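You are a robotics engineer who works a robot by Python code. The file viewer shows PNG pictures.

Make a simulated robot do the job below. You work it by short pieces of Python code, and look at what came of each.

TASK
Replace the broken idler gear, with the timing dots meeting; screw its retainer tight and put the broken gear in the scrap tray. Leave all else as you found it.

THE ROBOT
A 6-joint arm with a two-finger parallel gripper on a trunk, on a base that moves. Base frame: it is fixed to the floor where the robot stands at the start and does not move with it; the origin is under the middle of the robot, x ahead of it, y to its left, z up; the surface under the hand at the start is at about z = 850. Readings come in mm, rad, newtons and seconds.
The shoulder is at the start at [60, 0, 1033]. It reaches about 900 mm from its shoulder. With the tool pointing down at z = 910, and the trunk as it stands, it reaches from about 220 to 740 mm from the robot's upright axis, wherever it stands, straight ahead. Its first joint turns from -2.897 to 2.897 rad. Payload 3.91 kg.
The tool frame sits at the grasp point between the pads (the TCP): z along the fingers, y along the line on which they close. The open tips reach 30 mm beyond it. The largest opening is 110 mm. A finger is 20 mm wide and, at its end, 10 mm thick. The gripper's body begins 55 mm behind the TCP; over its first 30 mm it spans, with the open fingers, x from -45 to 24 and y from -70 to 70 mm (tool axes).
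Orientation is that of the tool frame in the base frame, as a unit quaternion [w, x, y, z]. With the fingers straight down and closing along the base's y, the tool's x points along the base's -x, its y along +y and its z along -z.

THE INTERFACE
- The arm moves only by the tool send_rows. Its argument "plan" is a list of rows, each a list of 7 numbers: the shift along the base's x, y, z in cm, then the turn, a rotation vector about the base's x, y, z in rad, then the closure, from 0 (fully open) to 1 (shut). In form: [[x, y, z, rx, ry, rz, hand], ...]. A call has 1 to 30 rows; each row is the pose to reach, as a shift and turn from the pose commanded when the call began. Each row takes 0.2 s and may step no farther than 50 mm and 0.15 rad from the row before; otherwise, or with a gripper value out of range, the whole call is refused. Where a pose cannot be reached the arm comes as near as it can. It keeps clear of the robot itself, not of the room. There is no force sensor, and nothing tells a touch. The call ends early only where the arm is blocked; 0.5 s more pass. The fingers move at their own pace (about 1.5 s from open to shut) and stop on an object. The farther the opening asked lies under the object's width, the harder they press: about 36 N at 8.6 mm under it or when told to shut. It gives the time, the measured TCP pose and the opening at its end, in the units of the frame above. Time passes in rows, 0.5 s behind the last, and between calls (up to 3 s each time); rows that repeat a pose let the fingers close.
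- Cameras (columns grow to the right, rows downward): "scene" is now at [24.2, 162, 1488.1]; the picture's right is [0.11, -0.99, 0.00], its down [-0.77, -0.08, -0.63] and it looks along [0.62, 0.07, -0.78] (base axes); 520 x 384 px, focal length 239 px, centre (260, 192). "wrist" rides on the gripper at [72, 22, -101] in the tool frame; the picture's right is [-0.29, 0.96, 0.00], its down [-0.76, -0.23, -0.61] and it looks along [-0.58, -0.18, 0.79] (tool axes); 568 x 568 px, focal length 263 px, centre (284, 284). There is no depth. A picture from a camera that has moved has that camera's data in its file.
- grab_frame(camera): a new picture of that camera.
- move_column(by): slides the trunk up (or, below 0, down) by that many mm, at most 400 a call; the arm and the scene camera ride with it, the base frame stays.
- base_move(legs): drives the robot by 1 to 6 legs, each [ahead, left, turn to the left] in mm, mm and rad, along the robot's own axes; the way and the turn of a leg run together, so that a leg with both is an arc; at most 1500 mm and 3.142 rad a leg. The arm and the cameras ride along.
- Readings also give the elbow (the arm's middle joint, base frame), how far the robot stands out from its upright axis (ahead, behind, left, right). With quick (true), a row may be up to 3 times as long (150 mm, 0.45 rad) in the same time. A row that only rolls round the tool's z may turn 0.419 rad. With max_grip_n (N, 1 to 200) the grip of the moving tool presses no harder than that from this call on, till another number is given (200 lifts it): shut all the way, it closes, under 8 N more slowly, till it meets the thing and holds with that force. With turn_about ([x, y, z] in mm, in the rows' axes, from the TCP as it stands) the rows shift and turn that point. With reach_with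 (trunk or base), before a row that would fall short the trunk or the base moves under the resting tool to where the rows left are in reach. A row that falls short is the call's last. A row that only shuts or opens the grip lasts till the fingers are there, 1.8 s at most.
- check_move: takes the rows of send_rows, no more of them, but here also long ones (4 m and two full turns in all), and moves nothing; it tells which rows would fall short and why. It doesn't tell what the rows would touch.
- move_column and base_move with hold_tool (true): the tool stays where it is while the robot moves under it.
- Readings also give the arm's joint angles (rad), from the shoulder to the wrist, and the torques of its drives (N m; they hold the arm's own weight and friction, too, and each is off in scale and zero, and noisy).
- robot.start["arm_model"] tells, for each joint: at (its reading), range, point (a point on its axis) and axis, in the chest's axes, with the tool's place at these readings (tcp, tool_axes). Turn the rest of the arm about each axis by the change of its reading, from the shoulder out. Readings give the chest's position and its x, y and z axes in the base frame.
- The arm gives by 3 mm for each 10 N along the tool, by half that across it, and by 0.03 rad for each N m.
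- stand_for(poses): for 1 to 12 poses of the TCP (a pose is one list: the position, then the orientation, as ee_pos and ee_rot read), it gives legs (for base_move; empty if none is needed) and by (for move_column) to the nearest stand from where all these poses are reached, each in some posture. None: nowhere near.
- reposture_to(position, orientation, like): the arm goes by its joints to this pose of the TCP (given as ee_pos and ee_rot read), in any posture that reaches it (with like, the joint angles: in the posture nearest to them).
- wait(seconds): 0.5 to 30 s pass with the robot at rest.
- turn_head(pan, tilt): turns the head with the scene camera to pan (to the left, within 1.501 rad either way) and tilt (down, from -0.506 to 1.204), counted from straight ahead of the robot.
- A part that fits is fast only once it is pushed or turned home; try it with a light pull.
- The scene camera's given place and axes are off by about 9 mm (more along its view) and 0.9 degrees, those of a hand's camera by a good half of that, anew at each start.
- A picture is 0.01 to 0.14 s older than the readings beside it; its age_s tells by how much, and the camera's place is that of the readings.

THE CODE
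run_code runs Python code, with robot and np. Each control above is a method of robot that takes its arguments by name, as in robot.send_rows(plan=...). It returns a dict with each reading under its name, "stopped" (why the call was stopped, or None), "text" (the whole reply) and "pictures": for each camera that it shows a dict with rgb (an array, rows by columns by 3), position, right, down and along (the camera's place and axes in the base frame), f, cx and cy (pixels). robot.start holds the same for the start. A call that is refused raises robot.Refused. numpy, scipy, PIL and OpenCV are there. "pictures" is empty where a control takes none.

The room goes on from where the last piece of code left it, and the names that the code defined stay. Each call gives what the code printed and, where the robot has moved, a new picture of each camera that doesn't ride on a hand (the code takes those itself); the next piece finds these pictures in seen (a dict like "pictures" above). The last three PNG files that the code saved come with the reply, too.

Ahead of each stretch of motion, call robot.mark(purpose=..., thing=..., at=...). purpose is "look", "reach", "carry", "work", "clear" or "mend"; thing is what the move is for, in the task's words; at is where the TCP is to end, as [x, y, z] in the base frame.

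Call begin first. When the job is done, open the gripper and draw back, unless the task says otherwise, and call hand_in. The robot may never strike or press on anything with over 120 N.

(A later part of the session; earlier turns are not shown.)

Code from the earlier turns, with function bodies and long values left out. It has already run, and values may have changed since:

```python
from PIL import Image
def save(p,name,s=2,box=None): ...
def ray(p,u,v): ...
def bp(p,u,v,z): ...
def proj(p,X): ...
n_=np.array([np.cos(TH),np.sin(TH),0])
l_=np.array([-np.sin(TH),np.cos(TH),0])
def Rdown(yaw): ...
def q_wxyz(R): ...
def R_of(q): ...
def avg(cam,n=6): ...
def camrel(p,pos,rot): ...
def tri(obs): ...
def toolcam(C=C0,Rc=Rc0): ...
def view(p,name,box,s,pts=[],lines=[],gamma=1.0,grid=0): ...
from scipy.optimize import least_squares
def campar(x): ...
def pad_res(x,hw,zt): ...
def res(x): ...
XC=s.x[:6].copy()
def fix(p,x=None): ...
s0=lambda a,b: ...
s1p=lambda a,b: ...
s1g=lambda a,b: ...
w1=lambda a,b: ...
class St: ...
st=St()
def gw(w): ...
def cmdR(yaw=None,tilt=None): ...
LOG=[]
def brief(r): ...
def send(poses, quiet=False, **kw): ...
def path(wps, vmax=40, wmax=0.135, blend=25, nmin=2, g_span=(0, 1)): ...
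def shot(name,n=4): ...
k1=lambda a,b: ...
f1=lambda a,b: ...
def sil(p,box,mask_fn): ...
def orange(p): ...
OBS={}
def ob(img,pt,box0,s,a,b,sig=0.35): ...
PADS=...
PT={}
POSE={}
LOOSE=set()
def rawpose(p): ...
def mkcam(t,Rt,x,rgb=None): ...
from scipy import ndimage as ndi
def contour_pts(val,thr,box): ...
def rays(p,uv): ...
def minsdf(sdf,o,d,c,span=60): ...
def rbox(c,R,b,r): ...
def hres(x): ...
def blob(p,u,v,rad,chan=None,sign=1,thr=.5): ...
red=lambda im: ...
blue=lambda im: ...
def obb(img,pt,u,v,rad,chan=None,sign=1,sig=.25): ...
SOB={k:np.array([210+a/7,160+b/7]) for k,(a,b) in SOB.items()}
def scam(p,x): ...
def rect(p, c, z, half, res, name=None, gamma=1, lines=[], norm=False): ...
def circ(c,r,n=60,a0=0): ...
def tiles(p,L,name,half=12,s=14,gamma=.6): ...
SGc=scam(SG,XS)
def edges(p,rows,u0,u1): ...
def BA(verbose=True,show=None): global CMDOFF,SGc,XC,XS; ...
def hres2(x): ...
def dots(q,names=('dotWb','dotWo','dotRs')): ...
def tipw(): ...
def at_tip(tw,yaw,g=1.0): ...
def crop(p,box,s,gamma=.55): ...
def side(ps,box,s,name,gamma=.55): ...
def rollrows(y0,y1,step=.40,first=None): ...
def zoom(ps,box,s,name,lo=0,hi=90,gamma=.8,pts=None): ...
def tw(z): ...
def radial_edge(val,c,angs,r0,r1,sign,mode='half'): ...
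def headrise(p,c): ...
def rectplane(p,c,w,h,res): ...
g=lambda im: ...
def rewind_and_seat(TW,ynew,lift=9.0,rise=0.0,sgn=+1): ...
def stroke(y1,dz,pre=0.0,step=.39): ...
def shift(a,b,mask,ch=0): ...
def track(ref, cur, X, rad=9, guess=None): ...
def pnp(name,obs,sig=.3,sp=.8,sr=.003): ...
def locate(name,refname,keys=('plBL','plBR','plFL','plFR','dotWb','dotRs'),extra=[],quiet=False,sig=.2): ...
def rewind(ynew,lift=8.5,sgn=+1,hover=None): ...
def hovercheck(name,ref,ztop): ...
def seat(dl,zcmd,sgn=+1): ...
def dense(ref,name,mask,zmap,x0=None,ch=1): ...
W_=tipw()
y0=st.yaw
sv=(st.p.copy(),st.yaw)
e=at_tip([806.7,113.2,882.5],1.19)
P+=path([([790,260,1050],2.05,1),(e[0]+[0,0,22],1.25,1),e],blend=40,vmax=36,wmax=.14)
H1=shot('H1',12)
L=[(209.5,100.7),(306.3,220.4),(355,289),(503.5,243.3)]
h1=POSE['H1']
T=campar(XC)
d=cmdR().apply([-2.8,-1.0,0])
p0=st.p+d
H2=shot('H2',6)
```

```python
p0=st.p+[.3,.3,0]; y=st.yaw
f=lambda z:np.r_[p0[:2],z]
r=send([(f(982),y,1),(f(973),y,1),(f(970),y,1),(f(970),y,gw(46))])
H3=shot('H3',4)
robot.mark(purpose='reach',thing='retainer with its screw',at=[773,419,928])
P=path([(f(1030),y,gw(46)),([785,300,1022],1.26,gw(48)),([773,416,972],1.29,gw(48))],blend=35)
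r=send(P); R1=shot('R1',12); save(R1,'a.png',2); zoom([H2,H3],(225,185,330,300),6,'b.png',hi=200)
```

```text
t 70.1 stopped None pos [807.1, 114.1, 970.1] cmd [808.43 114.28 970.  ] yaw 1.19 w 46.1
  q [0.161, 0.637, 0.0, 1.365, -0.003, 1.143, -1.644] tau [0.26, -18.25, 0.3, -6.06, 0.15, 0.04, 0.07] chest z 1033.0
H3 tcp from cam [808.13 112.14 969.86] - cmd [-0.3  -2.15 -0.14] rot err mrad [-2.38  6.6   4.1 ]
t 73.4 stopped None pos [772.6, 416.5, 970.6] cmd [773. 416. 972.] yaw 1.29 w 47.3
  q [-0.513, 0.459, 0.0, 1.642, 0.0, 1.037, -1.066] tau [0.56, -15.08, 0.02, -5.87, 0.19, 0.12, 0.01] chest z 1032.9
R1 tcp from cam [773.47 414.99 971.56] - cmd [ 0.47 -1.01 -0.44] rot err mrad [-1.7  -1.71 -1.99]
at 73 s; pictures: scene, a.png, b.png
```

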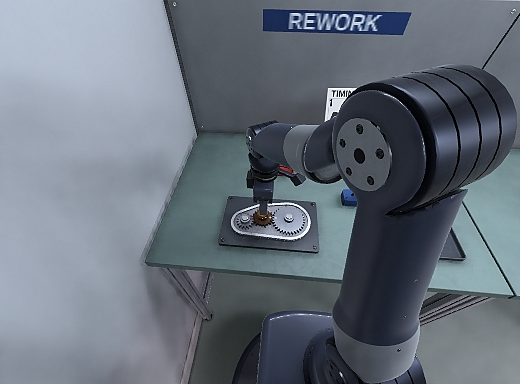

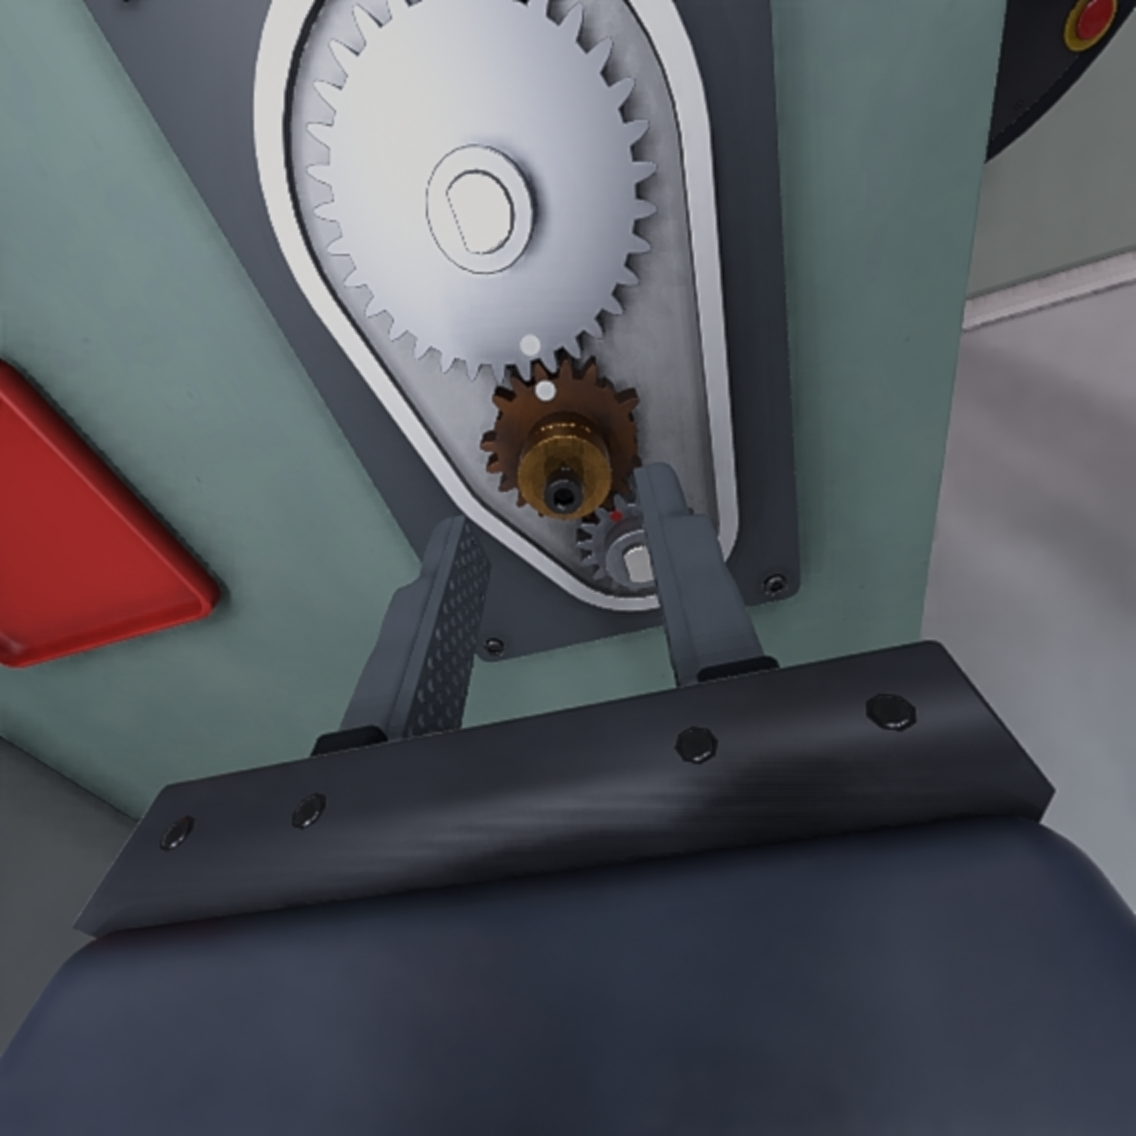

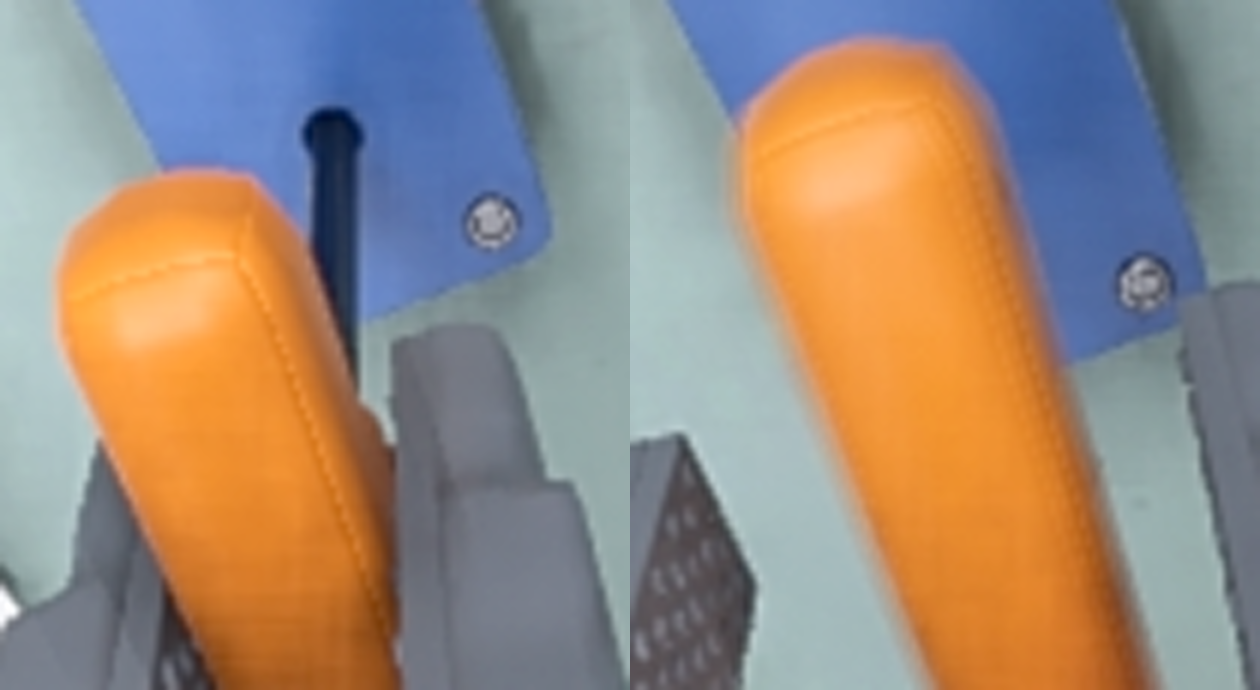

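```python
obb('R1','dotWo',272.7,195,8,blue); obb('R1','dotRs',308,258,5,red)
view(R1,'a.png',(232,160,332,270),11,gamma=.65)
tiles(R1,[(247,323.7),(387.7,292),(265.3,172.5)],'b.png')
```

```text
R1 dotWo [272.73 195.28  10.21] from 272.7 195
R1 dotRs [308.1  257.95   5.29] from 308 258
at 73 s; pictures: a.png, b.png
```

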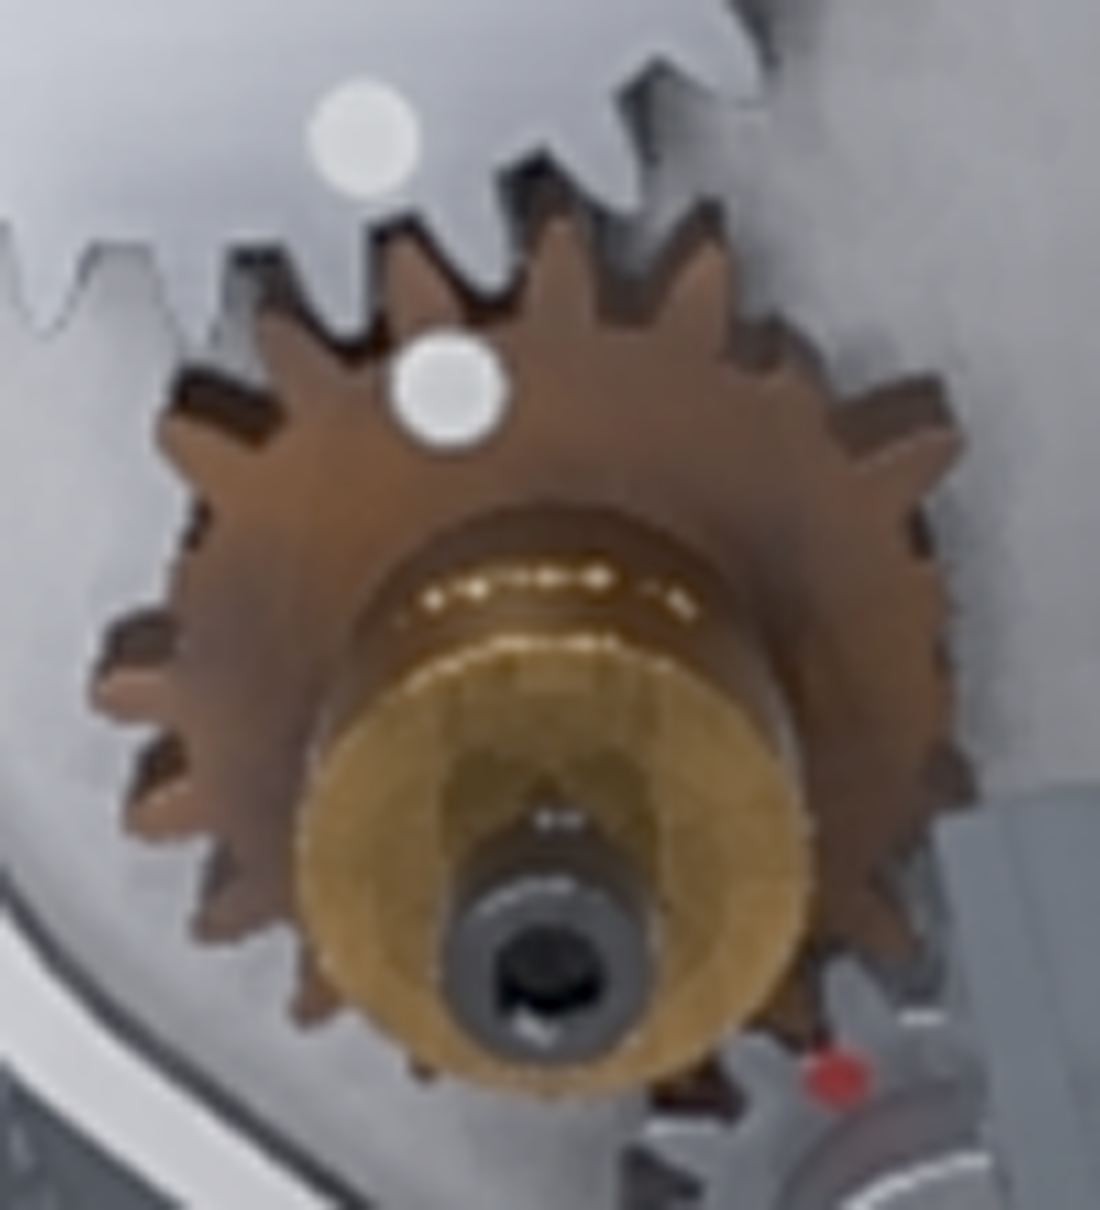

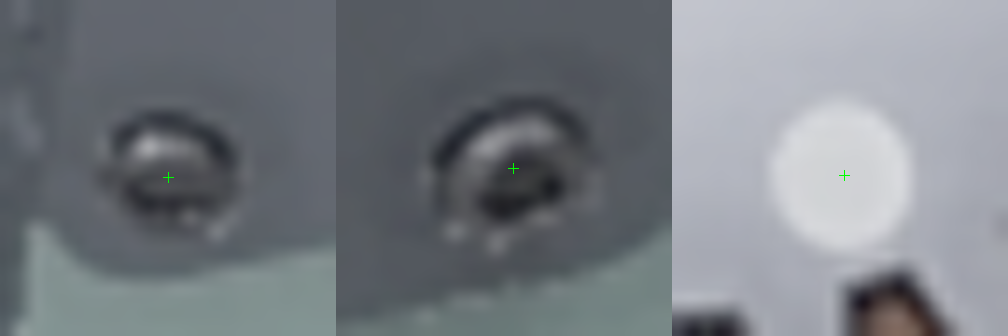

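```python
OBS[('R1','plBL')]=(247.3,324.5,.5); OBS[('R1','plFL')]=(388.0,292.9,.5); OBS[('R1','dotWb')]=(265.1,172.5,.25)
PADS.append((23.65,[((1,-23.65),(232.8,257.7),None)])) if False else None
BA(show=['R1','G1','G2','keyhole','sock','dotWb','dotWo','dotRs','dotRo','plBR','plBL','plFL'])
r1p=POSE['R1']; g1=POSE['G1']; g2=POSE['G2']; T=campar(XC)
# retainer top circle from picked rim points
pk={'R1':[(232+a/11,160+b/11) for a,b in [(298,880),(312,790),(360,715),(440,668),(555,643),(670,668),(750,720),(797,795),(812,880),(790,975),(740,1040),(650,1085),(555,1100),(460,1085),(370,1030),(318,960)]],
    'G1':[(150+a/9,80+b/9) for a,b in [(277,530),(300,425),(370,372),(440,360),(545,408),(610,478),(645,570),(640,680),(575,752),(500,772),(400,750),(320,670)]],
    'G2':[(252+a/16,170+b/16) for a,b in [(176,400),(215,260),(310,165),(465,122),(620,170),(725,310),(748,410),(715,545),(620,650),(240,580),(190,490)]]}
def cres(x): return np.concatenate([np.hypot(*(np.array([bp(POSE[i],u,v,x[2]) for u,v in L])[:,:2]-x[:2]).T)-x[3] for i,L in pk.items()])
s=least_squares(cres,[773,419,906,15]); print('retainer top',s.x,np.std(s.fun)); RET=s.x.copy()
print('socket now',bp(r1p,232+549/11,160+968/11,PT['sock'][2]+5))
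a=rect(r1p,RET,PT['dotWb'][2],50,.125,None,.7,lines=[circ(RET,33),circ(RET,14)]); b=rect(g1,RET,PT['dotWb'][2],50,.125,None,.7,lines=[circ(RET,33),circ(RET,14)]); Image.fromarray(np.hstack([a,b])).save('a.png')
```

```text
cost 54.3 n 151 mount [4.32 3.97 3.25] [-3.59  4.41 -3.6 ] cmdoff [ 0.75 -0.05 -0.13] -0.2 scene [-4.74  6.26  4.37] [ 2.11 -7.24  1.18]
  G1 tcp-cmd [ 1.76  0.81 -1.24] rot [-0.54 -3.47  2.63] maxres 0.65
  G2 tcp-cmd [ 0.82 -0.27  0.08] rot [ 3.17 -1.38  3.99] maxres 0.69
  R1 tcp-cmd [ 0.29 -1.04 -0.48] rot [-2.02 -0.68 -1.62] maxres 0.22
  dotRo [773.18 442.3  883.4 ] sd [0.41 0.43 0.99] scene res 
  dotRs [772.61 455.8  883.39] sd [0.39 0.44 0.98] scene res 
  dotWb [763.65 382.   883.39] sd [0.36 0.35 0.98] scene res [-0.01 -0.08]
  dotWo [767.95 397.33 883.4 ] sd [0.36 0.36 0.98] scene res [ 0.17 -0.19]
  keyhole [807.36 114.26 878.24] sd [0.35 0.36 0.92] scene res [ 0.1  -0.08]
  plBL [878.03 506.37 861.83] sd [0.56 0.6  0.92] scene res [0.12 0.01]
  plBR [805.68 247.76 861.82] sd [0.34 0.35 0.88] scene res [-0.39  0.02]
  plFL [730.14 547.94 861.87] sd [0.54 0.66 0.92] scene res [-0.08 -0.13]
  sock [773.83 419.37 914.06] sd [0.49 0.38 1.32] scene res [0.02 0.12]
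retainer top [774.13 419.56 908.95  15.77] 0.204297137384106
socket now [774.5  419.59 919.06]
at 73 s; pictures: a.png
```

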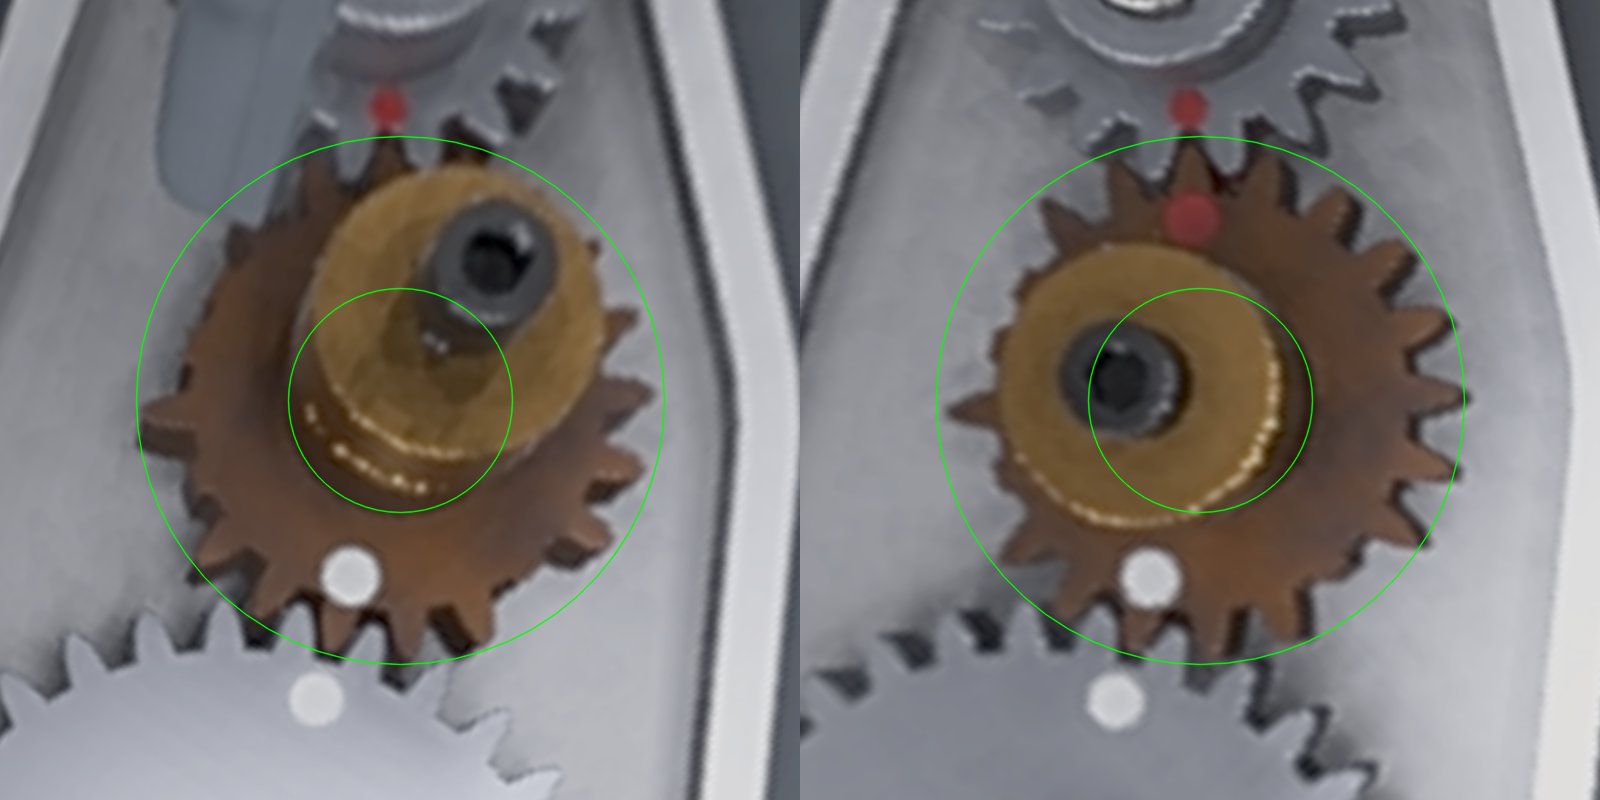

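```python
robot.mark(purpose='reach',thing='retainer with its screw',at=[774,420,930])
pg=np.array([773.7,420.4,929.8]); y=1.29
P=path([(pg+[0,0,20],y,gw(44)),(pg,y,gw(42))],vmax=22,blend=10)+[(pg,y,1.0)]
r=send(P); R2=shot('R2',8); zoom([R2],(215,170,355,330),7,'a.png',hi=200,gamma=.7)
```

```text
t 74.9 stopped None pos [774.2, 419.8, 929.6] cmd [773.7 420.4 929.8] yaw 1.29 w 30.8
  q [-0.52, 0.539, 0.0, 1.674, -0.002, 0.93, -1.056] tau [1.07, -15.88, 0.81, -6.62, 0.05, -0.3, 0.03] chest z 1032.9
R2 tcp from cam [773.58 419.19 928.58] - cmd [-0.12 -1.21 -1.22] rot err mrad [-4.47  3.52 -2.6 ]
at 75 s; pictures: scene, a.png
```

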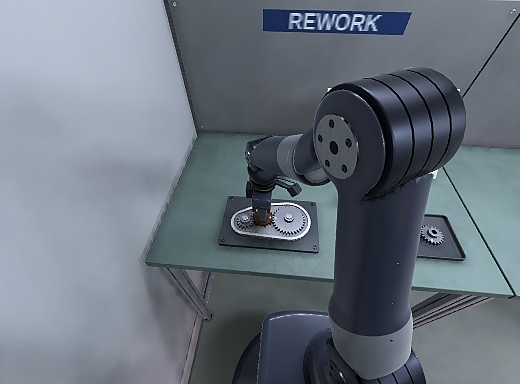

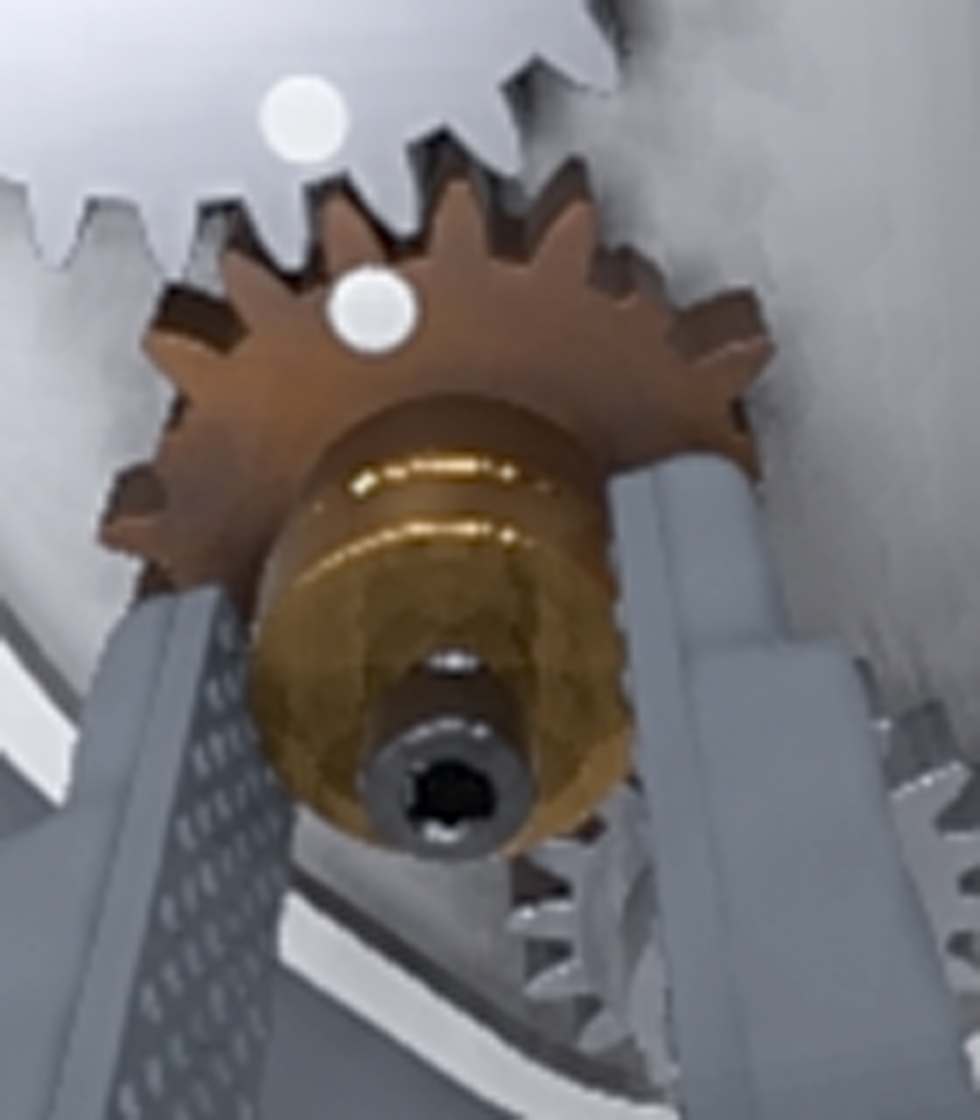

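```python
robot.mark(purpose='carry',thing='retainer with its screw, to set aside',at=[700,195,883])
p0=st.p.copy(); y=st.yaw
r=send([(p0+[0,0,z],y,1) for z in (2.5,5.5,9,14)]); R3=shot('R3',8); zoom([R2,R3],(230,190,335,310),6,'a.png',hi=200,gamma=.7)
```

```text
t 76.1 stopped None pos [774.0, 420.6, 943.5] cmd [773.7 420.4 943.8] yaw 1.29 w 31.1
  q [-0.522, 0.511, 0.0, 1.663, -0.003, 0.969, -1.056] tau [0.41, -14.85, 0.16, -5.72, 0.2, 0.09, 0.05] chest z 1032.9
R3 tcp from cam [773.19 419.34 944.09] - cmd [-0.51 -1.06  0.29] rot err mrad [-4.22 -1.37 -4.43]
at 76 s; pictures: scene, a.png
```

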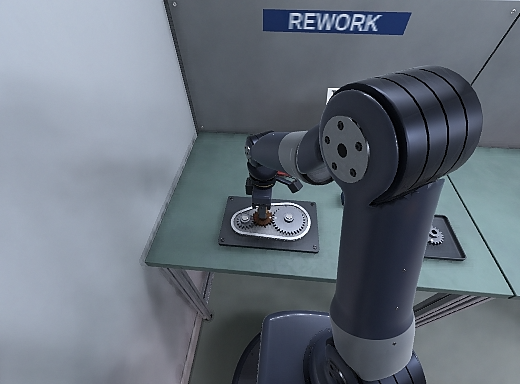

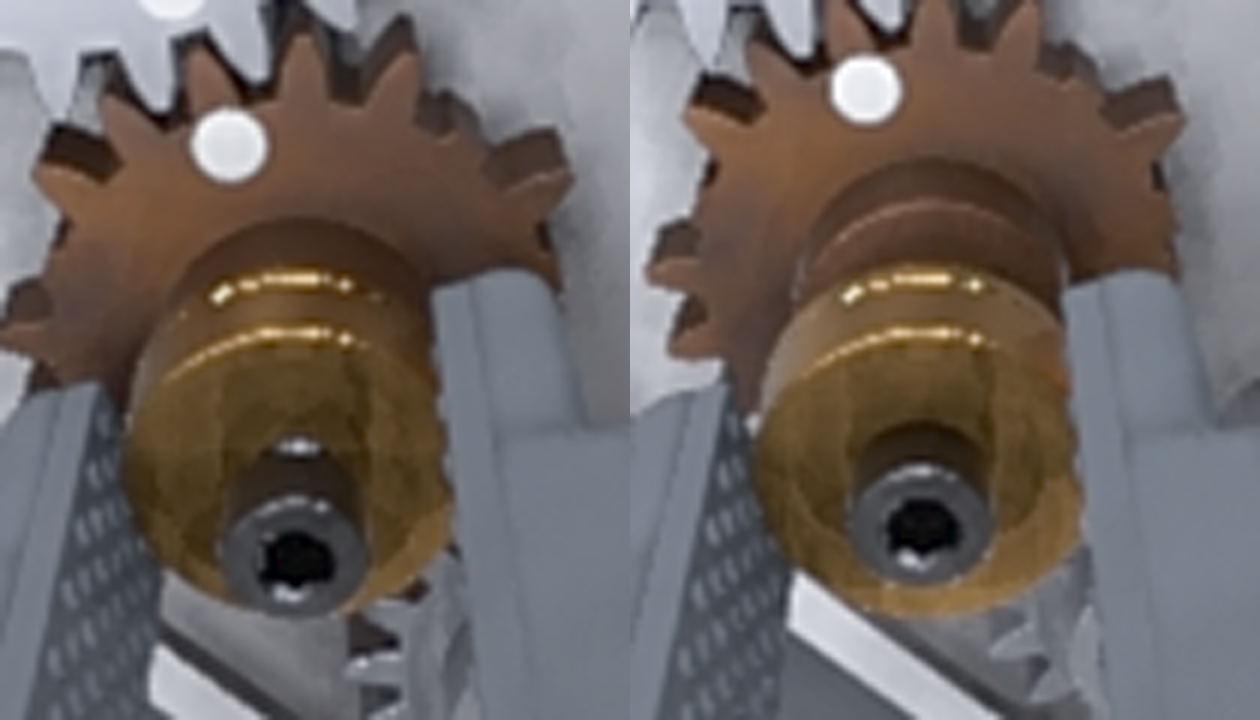

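```python
Xt=bp(POSE['R1'],109,299,858); print('tray corner',Xt,Xt@n_,Xt@l_)
cs=[bp(SGc,*uv,858) for uv in [(256,173.5),(293.5,174.5),(293,148),(258,146.8)]]; TRAY=np.mean(cs,0); print(np.array(cs),TRAY,[(c@n_,c@l_) for c in cs])
def hp(im): g=im.astype(float).mean(2); return ndi.gaussian_filter(g,1.5)-ndi.gaussian_filter(g,9)
for a,b,c in [('K2','H1',(745,175)),('K1','K2',(860,165)),('K3','H1',(740,160)),('G2','R1',(900,400))]:
    sc=[]
    for z in np.arange(842,862,1.):
        A=hp(rect(POSE[a],c,z,30,.7))[10:-10,10:-10]; B=hp(rect(POSE[b],c,z,30,.7))[10:-10,10:-10]; sc.append(np.corrcoef(A.ravel(),B.ravel())[0,1])
    print(a,b,842+np.argmax(sc),np.array(sc))
```

```text
tray corner [979.47 400.49 858.  ] 831.9529079326605 653.9081213056892
[[ 980.28  404.86  858.  ]
 [ 950.13  271.23  858.  ]
 [1092.83  233.65  858.  ]
 [1126.23  371.27  858.  ]] [1037.37  320.25  858.  ] [(np.float64(831.5366021184517), np.float64(658.33794312811)), (np.float64(839.2186103271322), np.float64(521.5671024032968)), (np.float64(986.74807313814), np.float64(524.5857760627246)), (np.float64(981.1036685156599), np.float64(666.0862285963028))]
K2 H1 850 [0.08 0.1  0.14 0.17 0.2  0.23 0.25 0.26 0.26 0.25 0.23 0.21 0.19 0.17 0.16 0.14 0.14 0.13 0.13 0.12]
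K1 K2 849 [0.3  0.31 0.33 0.34 0.35 0.36 0.37 0.37 0.37 0.37 0.36 0.36 0.34 0.33 0.32 0.3  0.28 0.25 0.23 0.2 ]
K3 H1 850 [0.34 0.39 0.45 0.49 0.54 0.58 0.61 0.63 0.63 0.62 0.6  0.59 0.55 0.52 0.5  0.46 0.43 0.41 0.39 0.37]
G2 R1 843 [ 0.1   0.1   0.1   0.09  0.09  0.08  0.07  0.05  0.03  0.02 -0.01 -0.02 -0.04 -0.04 -0.04 -0.04 -0.02 -0.01  0.01  0.02]
at 76 s; pictures: none, as the robot has not moved
```

```python
PR=n_*777+l_*590; print(PR)
robot.mark(purpose='carry',thing='retainer with its screw, to set aside',at=[909,354,884])
y=st.yaw
P=path([(np.r_[st.p[:2],968],y,1),(np.r_[PR[:2],955],y,1),(np.r_[PR[:2],897],y,1)],blend=25,vmax=36)
P+=[(np.r_[PR[:2],z],y,1) for z in (890,886,883.5)]
r=send(P); R4=shot('R4',8); zoom([R2,R4],(230,190,335,310),6,'a.png',hi=200,gamma=.7)
```

```text
[909.08 354.11   0.  ]
t 78.9 stopped None pos [908.8, 353.4, 882.8] cmd [909.08 354.11 883.5 ] yaw 1.29 w 31.1
  q [-0.344, 0.887, 0.0, 1.222, -0.003, 1.033, -1.234] tau [0.29, -21.31, 0.4, -5.78, 0.14, 0.13, 0.12] chest z 1032.9
R4 tcp from cam [909.69 351.16 883.19] - cmd [ 0.61 -2.95 -0.31] rot err mrad [-4.44  3.34 -5.72]
at 79 s; pictures: scene, a.png
```

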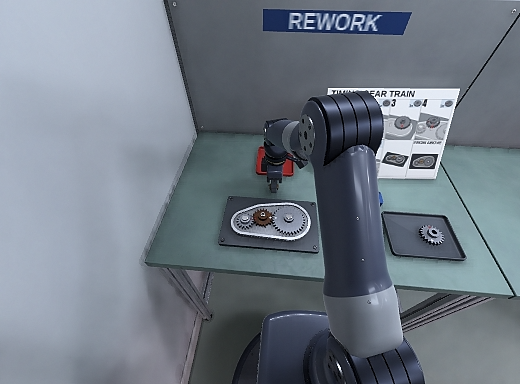

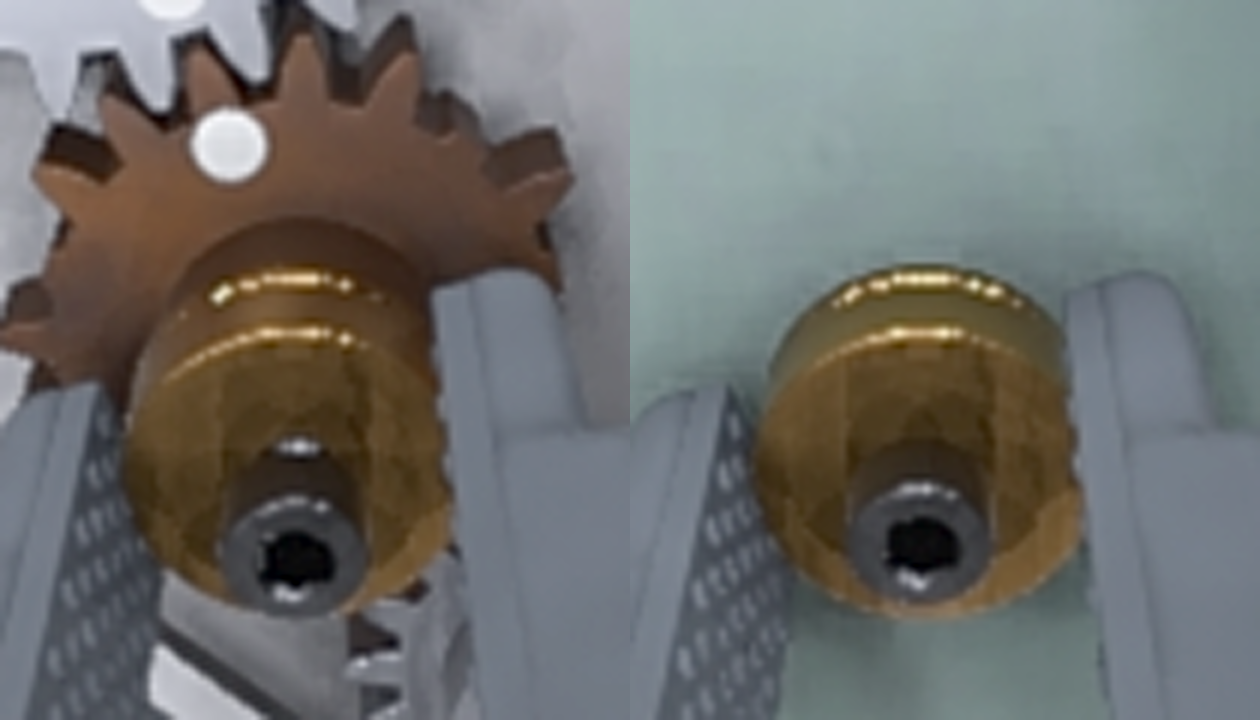

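```python
y=st.yaw; p0=st.p+[0,0,-.6]; PRS=p0.copy()
robot.mark(purpose='clear',thing='retainer with its screw',at=[909,354,930])
r=send([(p0,y,1),(p0,y,gw(44))],quiet=True); R5=shot('R5',4)
robot.mark(purpose='reach',thing='broken idler gear',at=[774,420,916])
P=path([(np.r_[p0[:2],945],y,gw(44)),([773.7,420.2,962],y,gw(42)),([773.7,420.2,945],y,gw(40))],blend=25,vmax=36)
r=send(P); O1=shot('O1',12); save(O1,'a.png',2); zoom([R4,R5],(230,190,335,310),6,'b.png',hi=200,gamma=.7); zoom([O1],(225,160,340,290),9,'c.png',hi=230,gamma=.7)
```

```text
R5 tcp from cam [909.58 350.98 883.29] - cmd [ 0.49 -3.13  0.39] rot err mrad [-5.26  4.44 -5.66]
t 81.8 stopped None pos [773.4, 416.7, 945.3] cmd [773.7 420.2 945. ] yaw 1.29 w 40.0
  q [-0.515, 0.508, 0.0, 1.662, 0.0, 0.976, -1.07] tau [0.64, -14.33, 0.54, -5.64, 0.25, 0.15, 0.06] chest z 1032.9
O1 tcp from cam [773.61 416.96 946.52] - cmd [-0.09 -3.24  1.52] rot err mrad [-2.63  5.26  2.1 ]
at 82 s; pictures: scene, a.png, b.png, c.png
```

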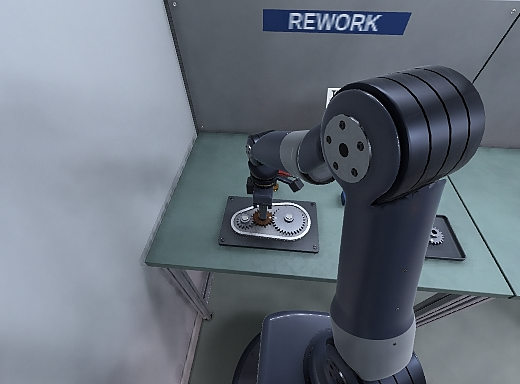

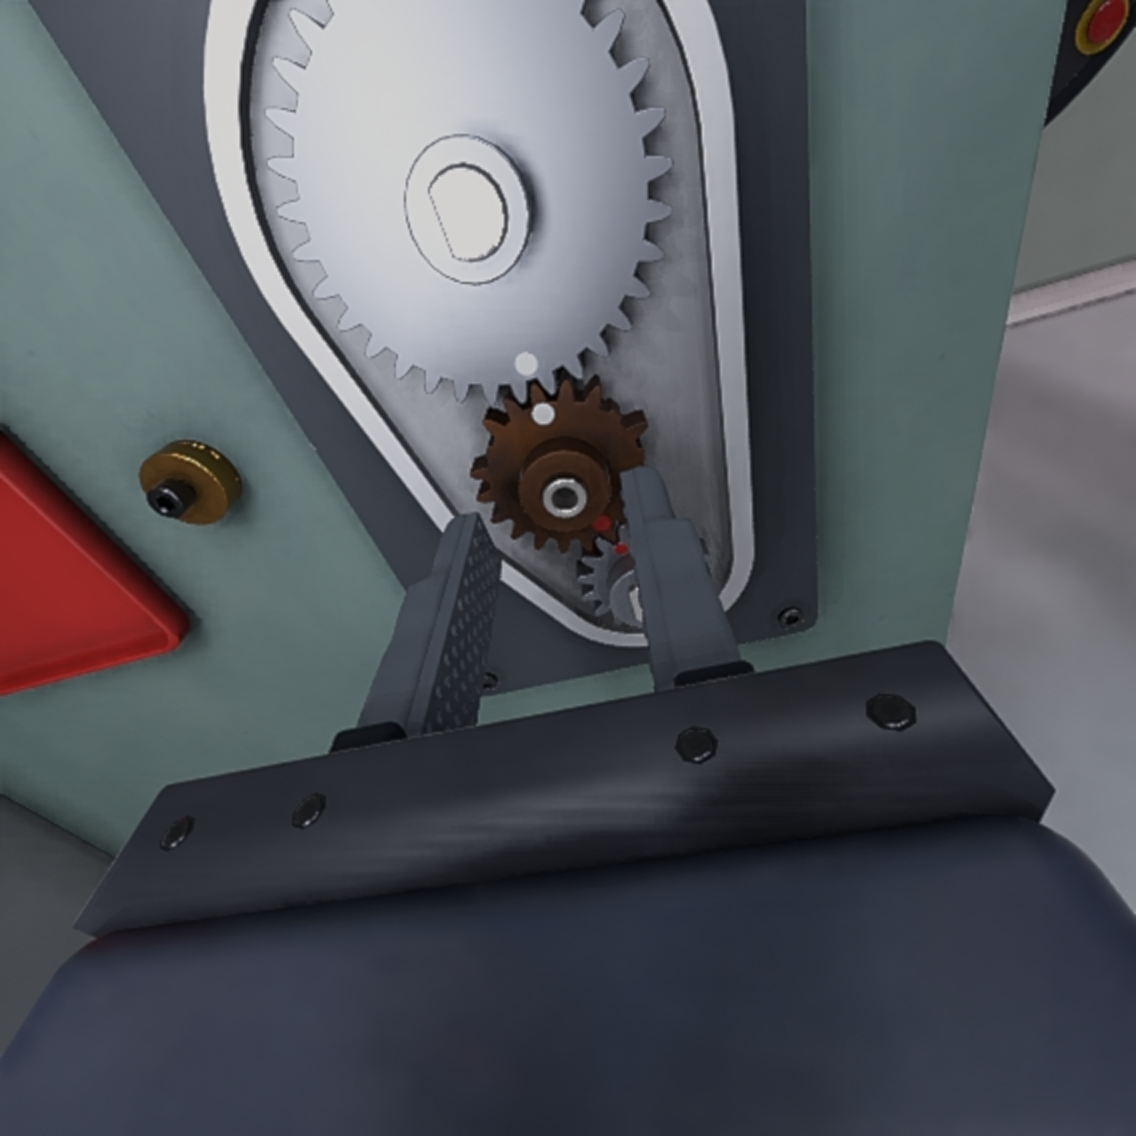

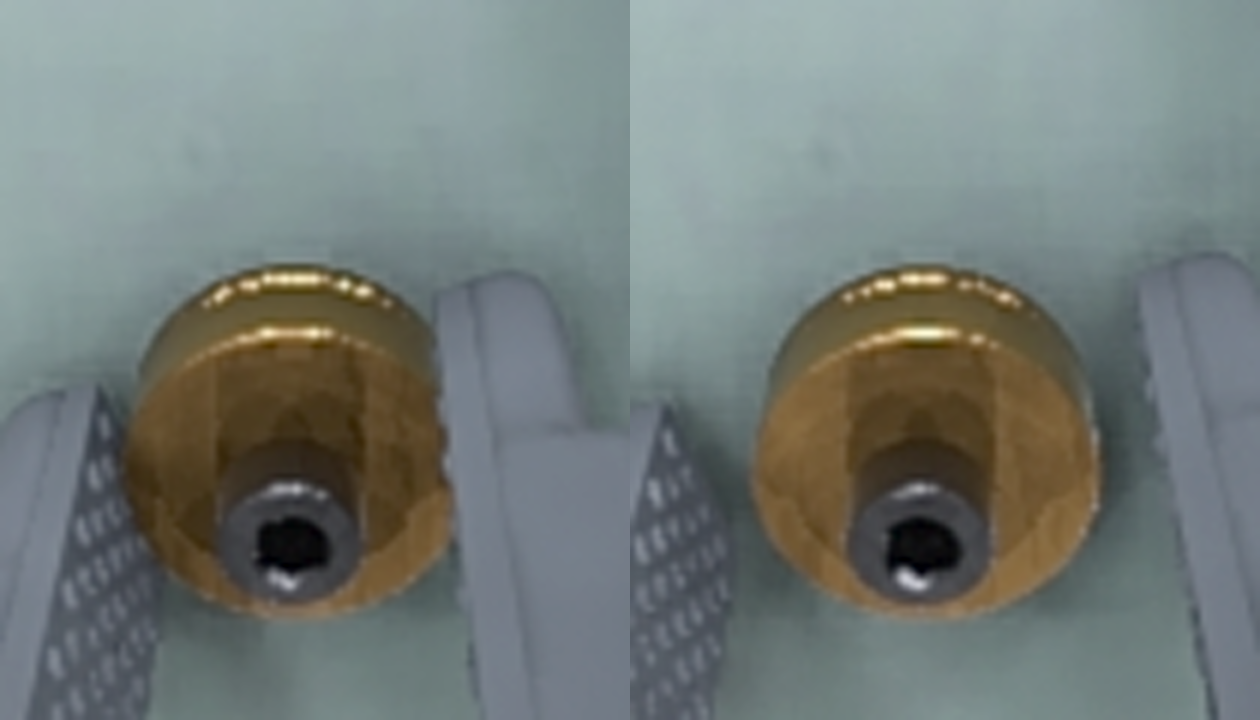

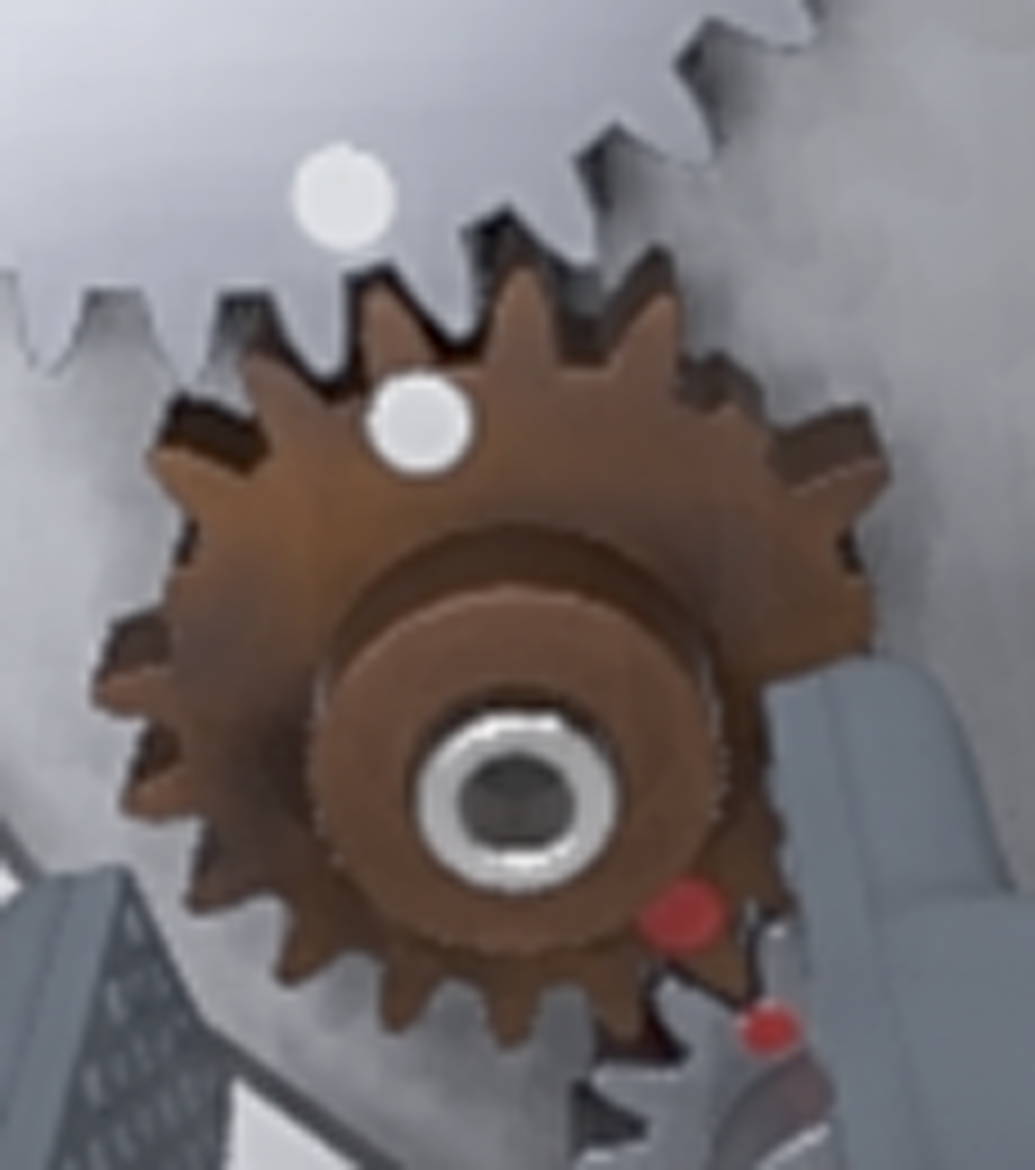

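```python
for p,y,g,r in LOG[-16:]: print(r['t'],np.array(r['ee_pos'])-p,r['chest position'],r['robot x, y, heading'],r['chest axes'][0])
obb('O1','dotWo',271.6,206.9,8.5,blue); obb('O1','dotRs',310.5,274.5,5,red); obb('O1','dotRo',301,261.7,7,lambda im:im[...,0]-2*im[...,1]+im[...,2])
ob('O1','dotWb',(225,160),9,345,197,.25); ob('O1','shaft',(225,160),9,517,801,.25)
OBS[('O1','plFL')]=(395.3,309.3,.6)
LOOSE|={'O1','R2','R3','R4'}
obb('R2','dotWo',268.3,214.3,9,blue); ob('R2','dotWb',(215,170),7,304,119,.25)
SOB['shaft']=np.array([262.6,215.0])
SO=avg('scene',6)
BA(show=['O1','R1','R2','sock','dotWb','dotWo','dotRs','dotRo','shaft']) if False else None
del SOB['shaft']
BA(show=['O1','R1','R2','sock','dotWb','dotWo','dotRs','dotRo','shaft'])
o1=POSE['O1']; T=campar(XC)
for z in (897,898,899,900): print(z,bp(o1,225+517/9,160+801/9,z))
hubc=bp(o1,225+514/9,160+768/9,895.4); print('hub',hubc)
rect(o1,hubc,PT['dotWb'][2],45,.1,'a.png',.7,lines=[circ([774,419.5],32.5),circ([774,419.5],14)]);
```

```text
46.5 [0.66 0.46 0.85] [314.5, 344.9, 1032.4] [315.3, 342.5, -0.298] [0.9575, -0.2883, -0.0004]
50.2 [-0.97 -0.77 -0.95] [314.7, 344.9, 1032.4] [315.3, 342.5, -0.298] [0.9575, -0.2883, -0.0005]
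51.6 [-0.58 -0.53  1.  ] [314.4, 344.7, 1032.5] [315.3, 342.5, -0.298] [0.9575, -0.2884, -0.0003]
54.9 [ 0.06 -0.64  1.8 ] [314.5, 344.8, 1032.4] [315.3, 342.5, -0.298] [0.9575, -0.2884, -0.0004]
58.7 [-1.67  0.43 -0.2 ] [314.7, 344.9, 1032.4] [315.3, 342.5, -0.298] [0.9575, -0.2884, -0.0005]
60.0 [0.03 0.58 1.2 ] [314.7, 344.9, 1032.4] [315.3, 342.5, -0.298] [0.9575, -0.2883, -0.0005]
63.4 [-0.84 -0.94  1.4 ] [314.5, 344.9, 1032.4] [315.3, 342.5, -0.298] [0.9575, -0.2884, -0.0003]
67.9 [-2.06  0.65 -0.8 ] [314.9, 343.5, 1033.0] [315.3, 342.5, -0.298] [0.9575, -0.2884, -0.0009]
68.8 [-1.63 -0.38 -2.4 ] [315.0, 343.4, 1033.0] [315.3, 342.5, -0.298] [0.9575, -0.2884, -0.0009]
70.1 [-1.33 -0.18  0.1 ] [314.9, 343.5, 1033.0] [315.3, 342.5, -0.298] [0.9575, -0.2883, -0.0008]
73.4 [-0.4  0.5 -1.4] [314.9, 344.0, 1032.9] [315.3, 342.5, -0.298] [0.9575, -0.2883, -0.0005]
74.9 [ 0.5 -0.6 -0.2] [314.8, 344.1, 1032.9] [315.3, 342.5, -0.298] [0.9575, -0.2883, -0.0005]
76.1 [ 0.3  0.2 -0.3] [315.0, 344.0, 1032.9] [315.3, 342.5, -0.298] [0.9575, -0.2884, -0.0006]
78.9 [-0.28 -0.71 -0.7 ] [315.4, 343.9, 1032.9] [315.3, 342.5, -0.298] [0.9575, -0.2884, -0.001]
79.6 [-0.28 -0.91  0.  ] [315.4, 343.9, 1032.9] [315.3, 342.5, -0.298] [0.9575, -0.2883, -0.001]
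81.8 [-0.3 -3.5  0.3] [314.9, 344.0, 1032.9] [315.3, 342.5, -0.298] [0.9575, -0.2884, -0.0005]
O1 dotWo [271.64 206.92  11.22] from 271.6 206.9
O1 dotRs [310.49 274.39   5.58] from 310.5 274.5
O1 dotRo [301.06 261.91   8.09] from 301 261.7
R2 dotWo [268.22 214.13  12.12] from 268.3 214.3
cost 58.2 n 165 mount [4.34 3.92 3.2 ] [-3.65  4.62 -4.  ] cmdoff [ 0.64  0.12 -0.17] -0.3 scene [-5.24  6.62  4.49] [ 2.01 -7.31  1.41]
  O1 tcp-cmd [ 0.25 -4.23  1.69] rot [-2.87  5.3   3.11] maxres 0.6
  R1 tcp-cmd [ 0.02 -0.77 -0.57] rot [-1.81 -0.53 -2.01] maxres 0.21
  R2 tcp-cmd [ 0.47 -1.59 -1.07] rot [-4.6   3.3  -2.48] maxres 0.07
  dotRo [772.84 442.75 883.01] sd [0.33 0.39 0.93] scene res 
  dotRs [772.38 456.19 883.02] sd [0.32 0.4  0.93] scene res 
  dotWb [763.39 382.34 883.02] sd [0.29 0.29 0.93] scene res [-0.01 -0.03]
  dotWo [767.72 397.64 883.02] sd [0.29 0.31 0.93] scene res [ 0.18 -0.15]
  sock [773.62 419.71 913.84] sd [0.45 0.35 1.3 ] scene res [0.02 0.13]
897 [774.09 420.03 897.  ]
898 [773.79 419.56 898.  ]
899 [773.48 419.09 899.  ]
900 [773.18 418.61 900.  ]
hub [773.32 418.43 895.4 ]
at 82 s; pictures: a.png
```

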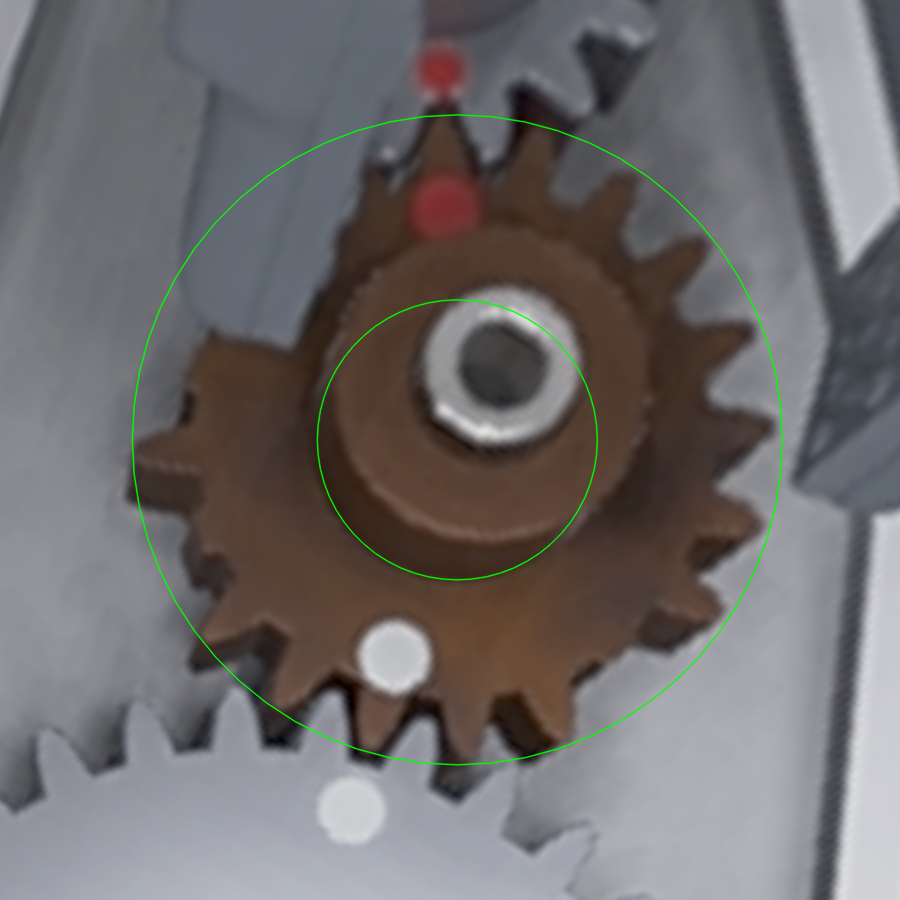

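```python
y=st.yaw; pg=np.array([773.6,422.6,914.8])
P=path([(pg+[0,0,14],y,gw(39)),(pg,y,gw(38))],vmax=18,blend=8)+[(pg,y,1.0)]
r=send(P); O2=shot('O2',12); zoom([O2],(210,170,360,330),7,'a.png',hi=230,gamma=.7)
```

```text
t 83.3 stopped None pos [773.4, 421.2, 914.0] cmd [773.6 422.6 914.8] yaw 1.29 w 29.5
  q [-0.527, 0.567, 0.0, 1.689, -0.007, 0.883, -1.052] tau [0.66, -15.33, 0.41, -4.1, 0.12, 0.06, 0.07] chest z 1032.9
O2 tcp from cam [774.03 421.51 914.66] - cmd [ 0.43 -1.09 -0.14] rot err mrad [-5.63 -2.7   3.46]
at 83 s; pictures: scene, a.png
```

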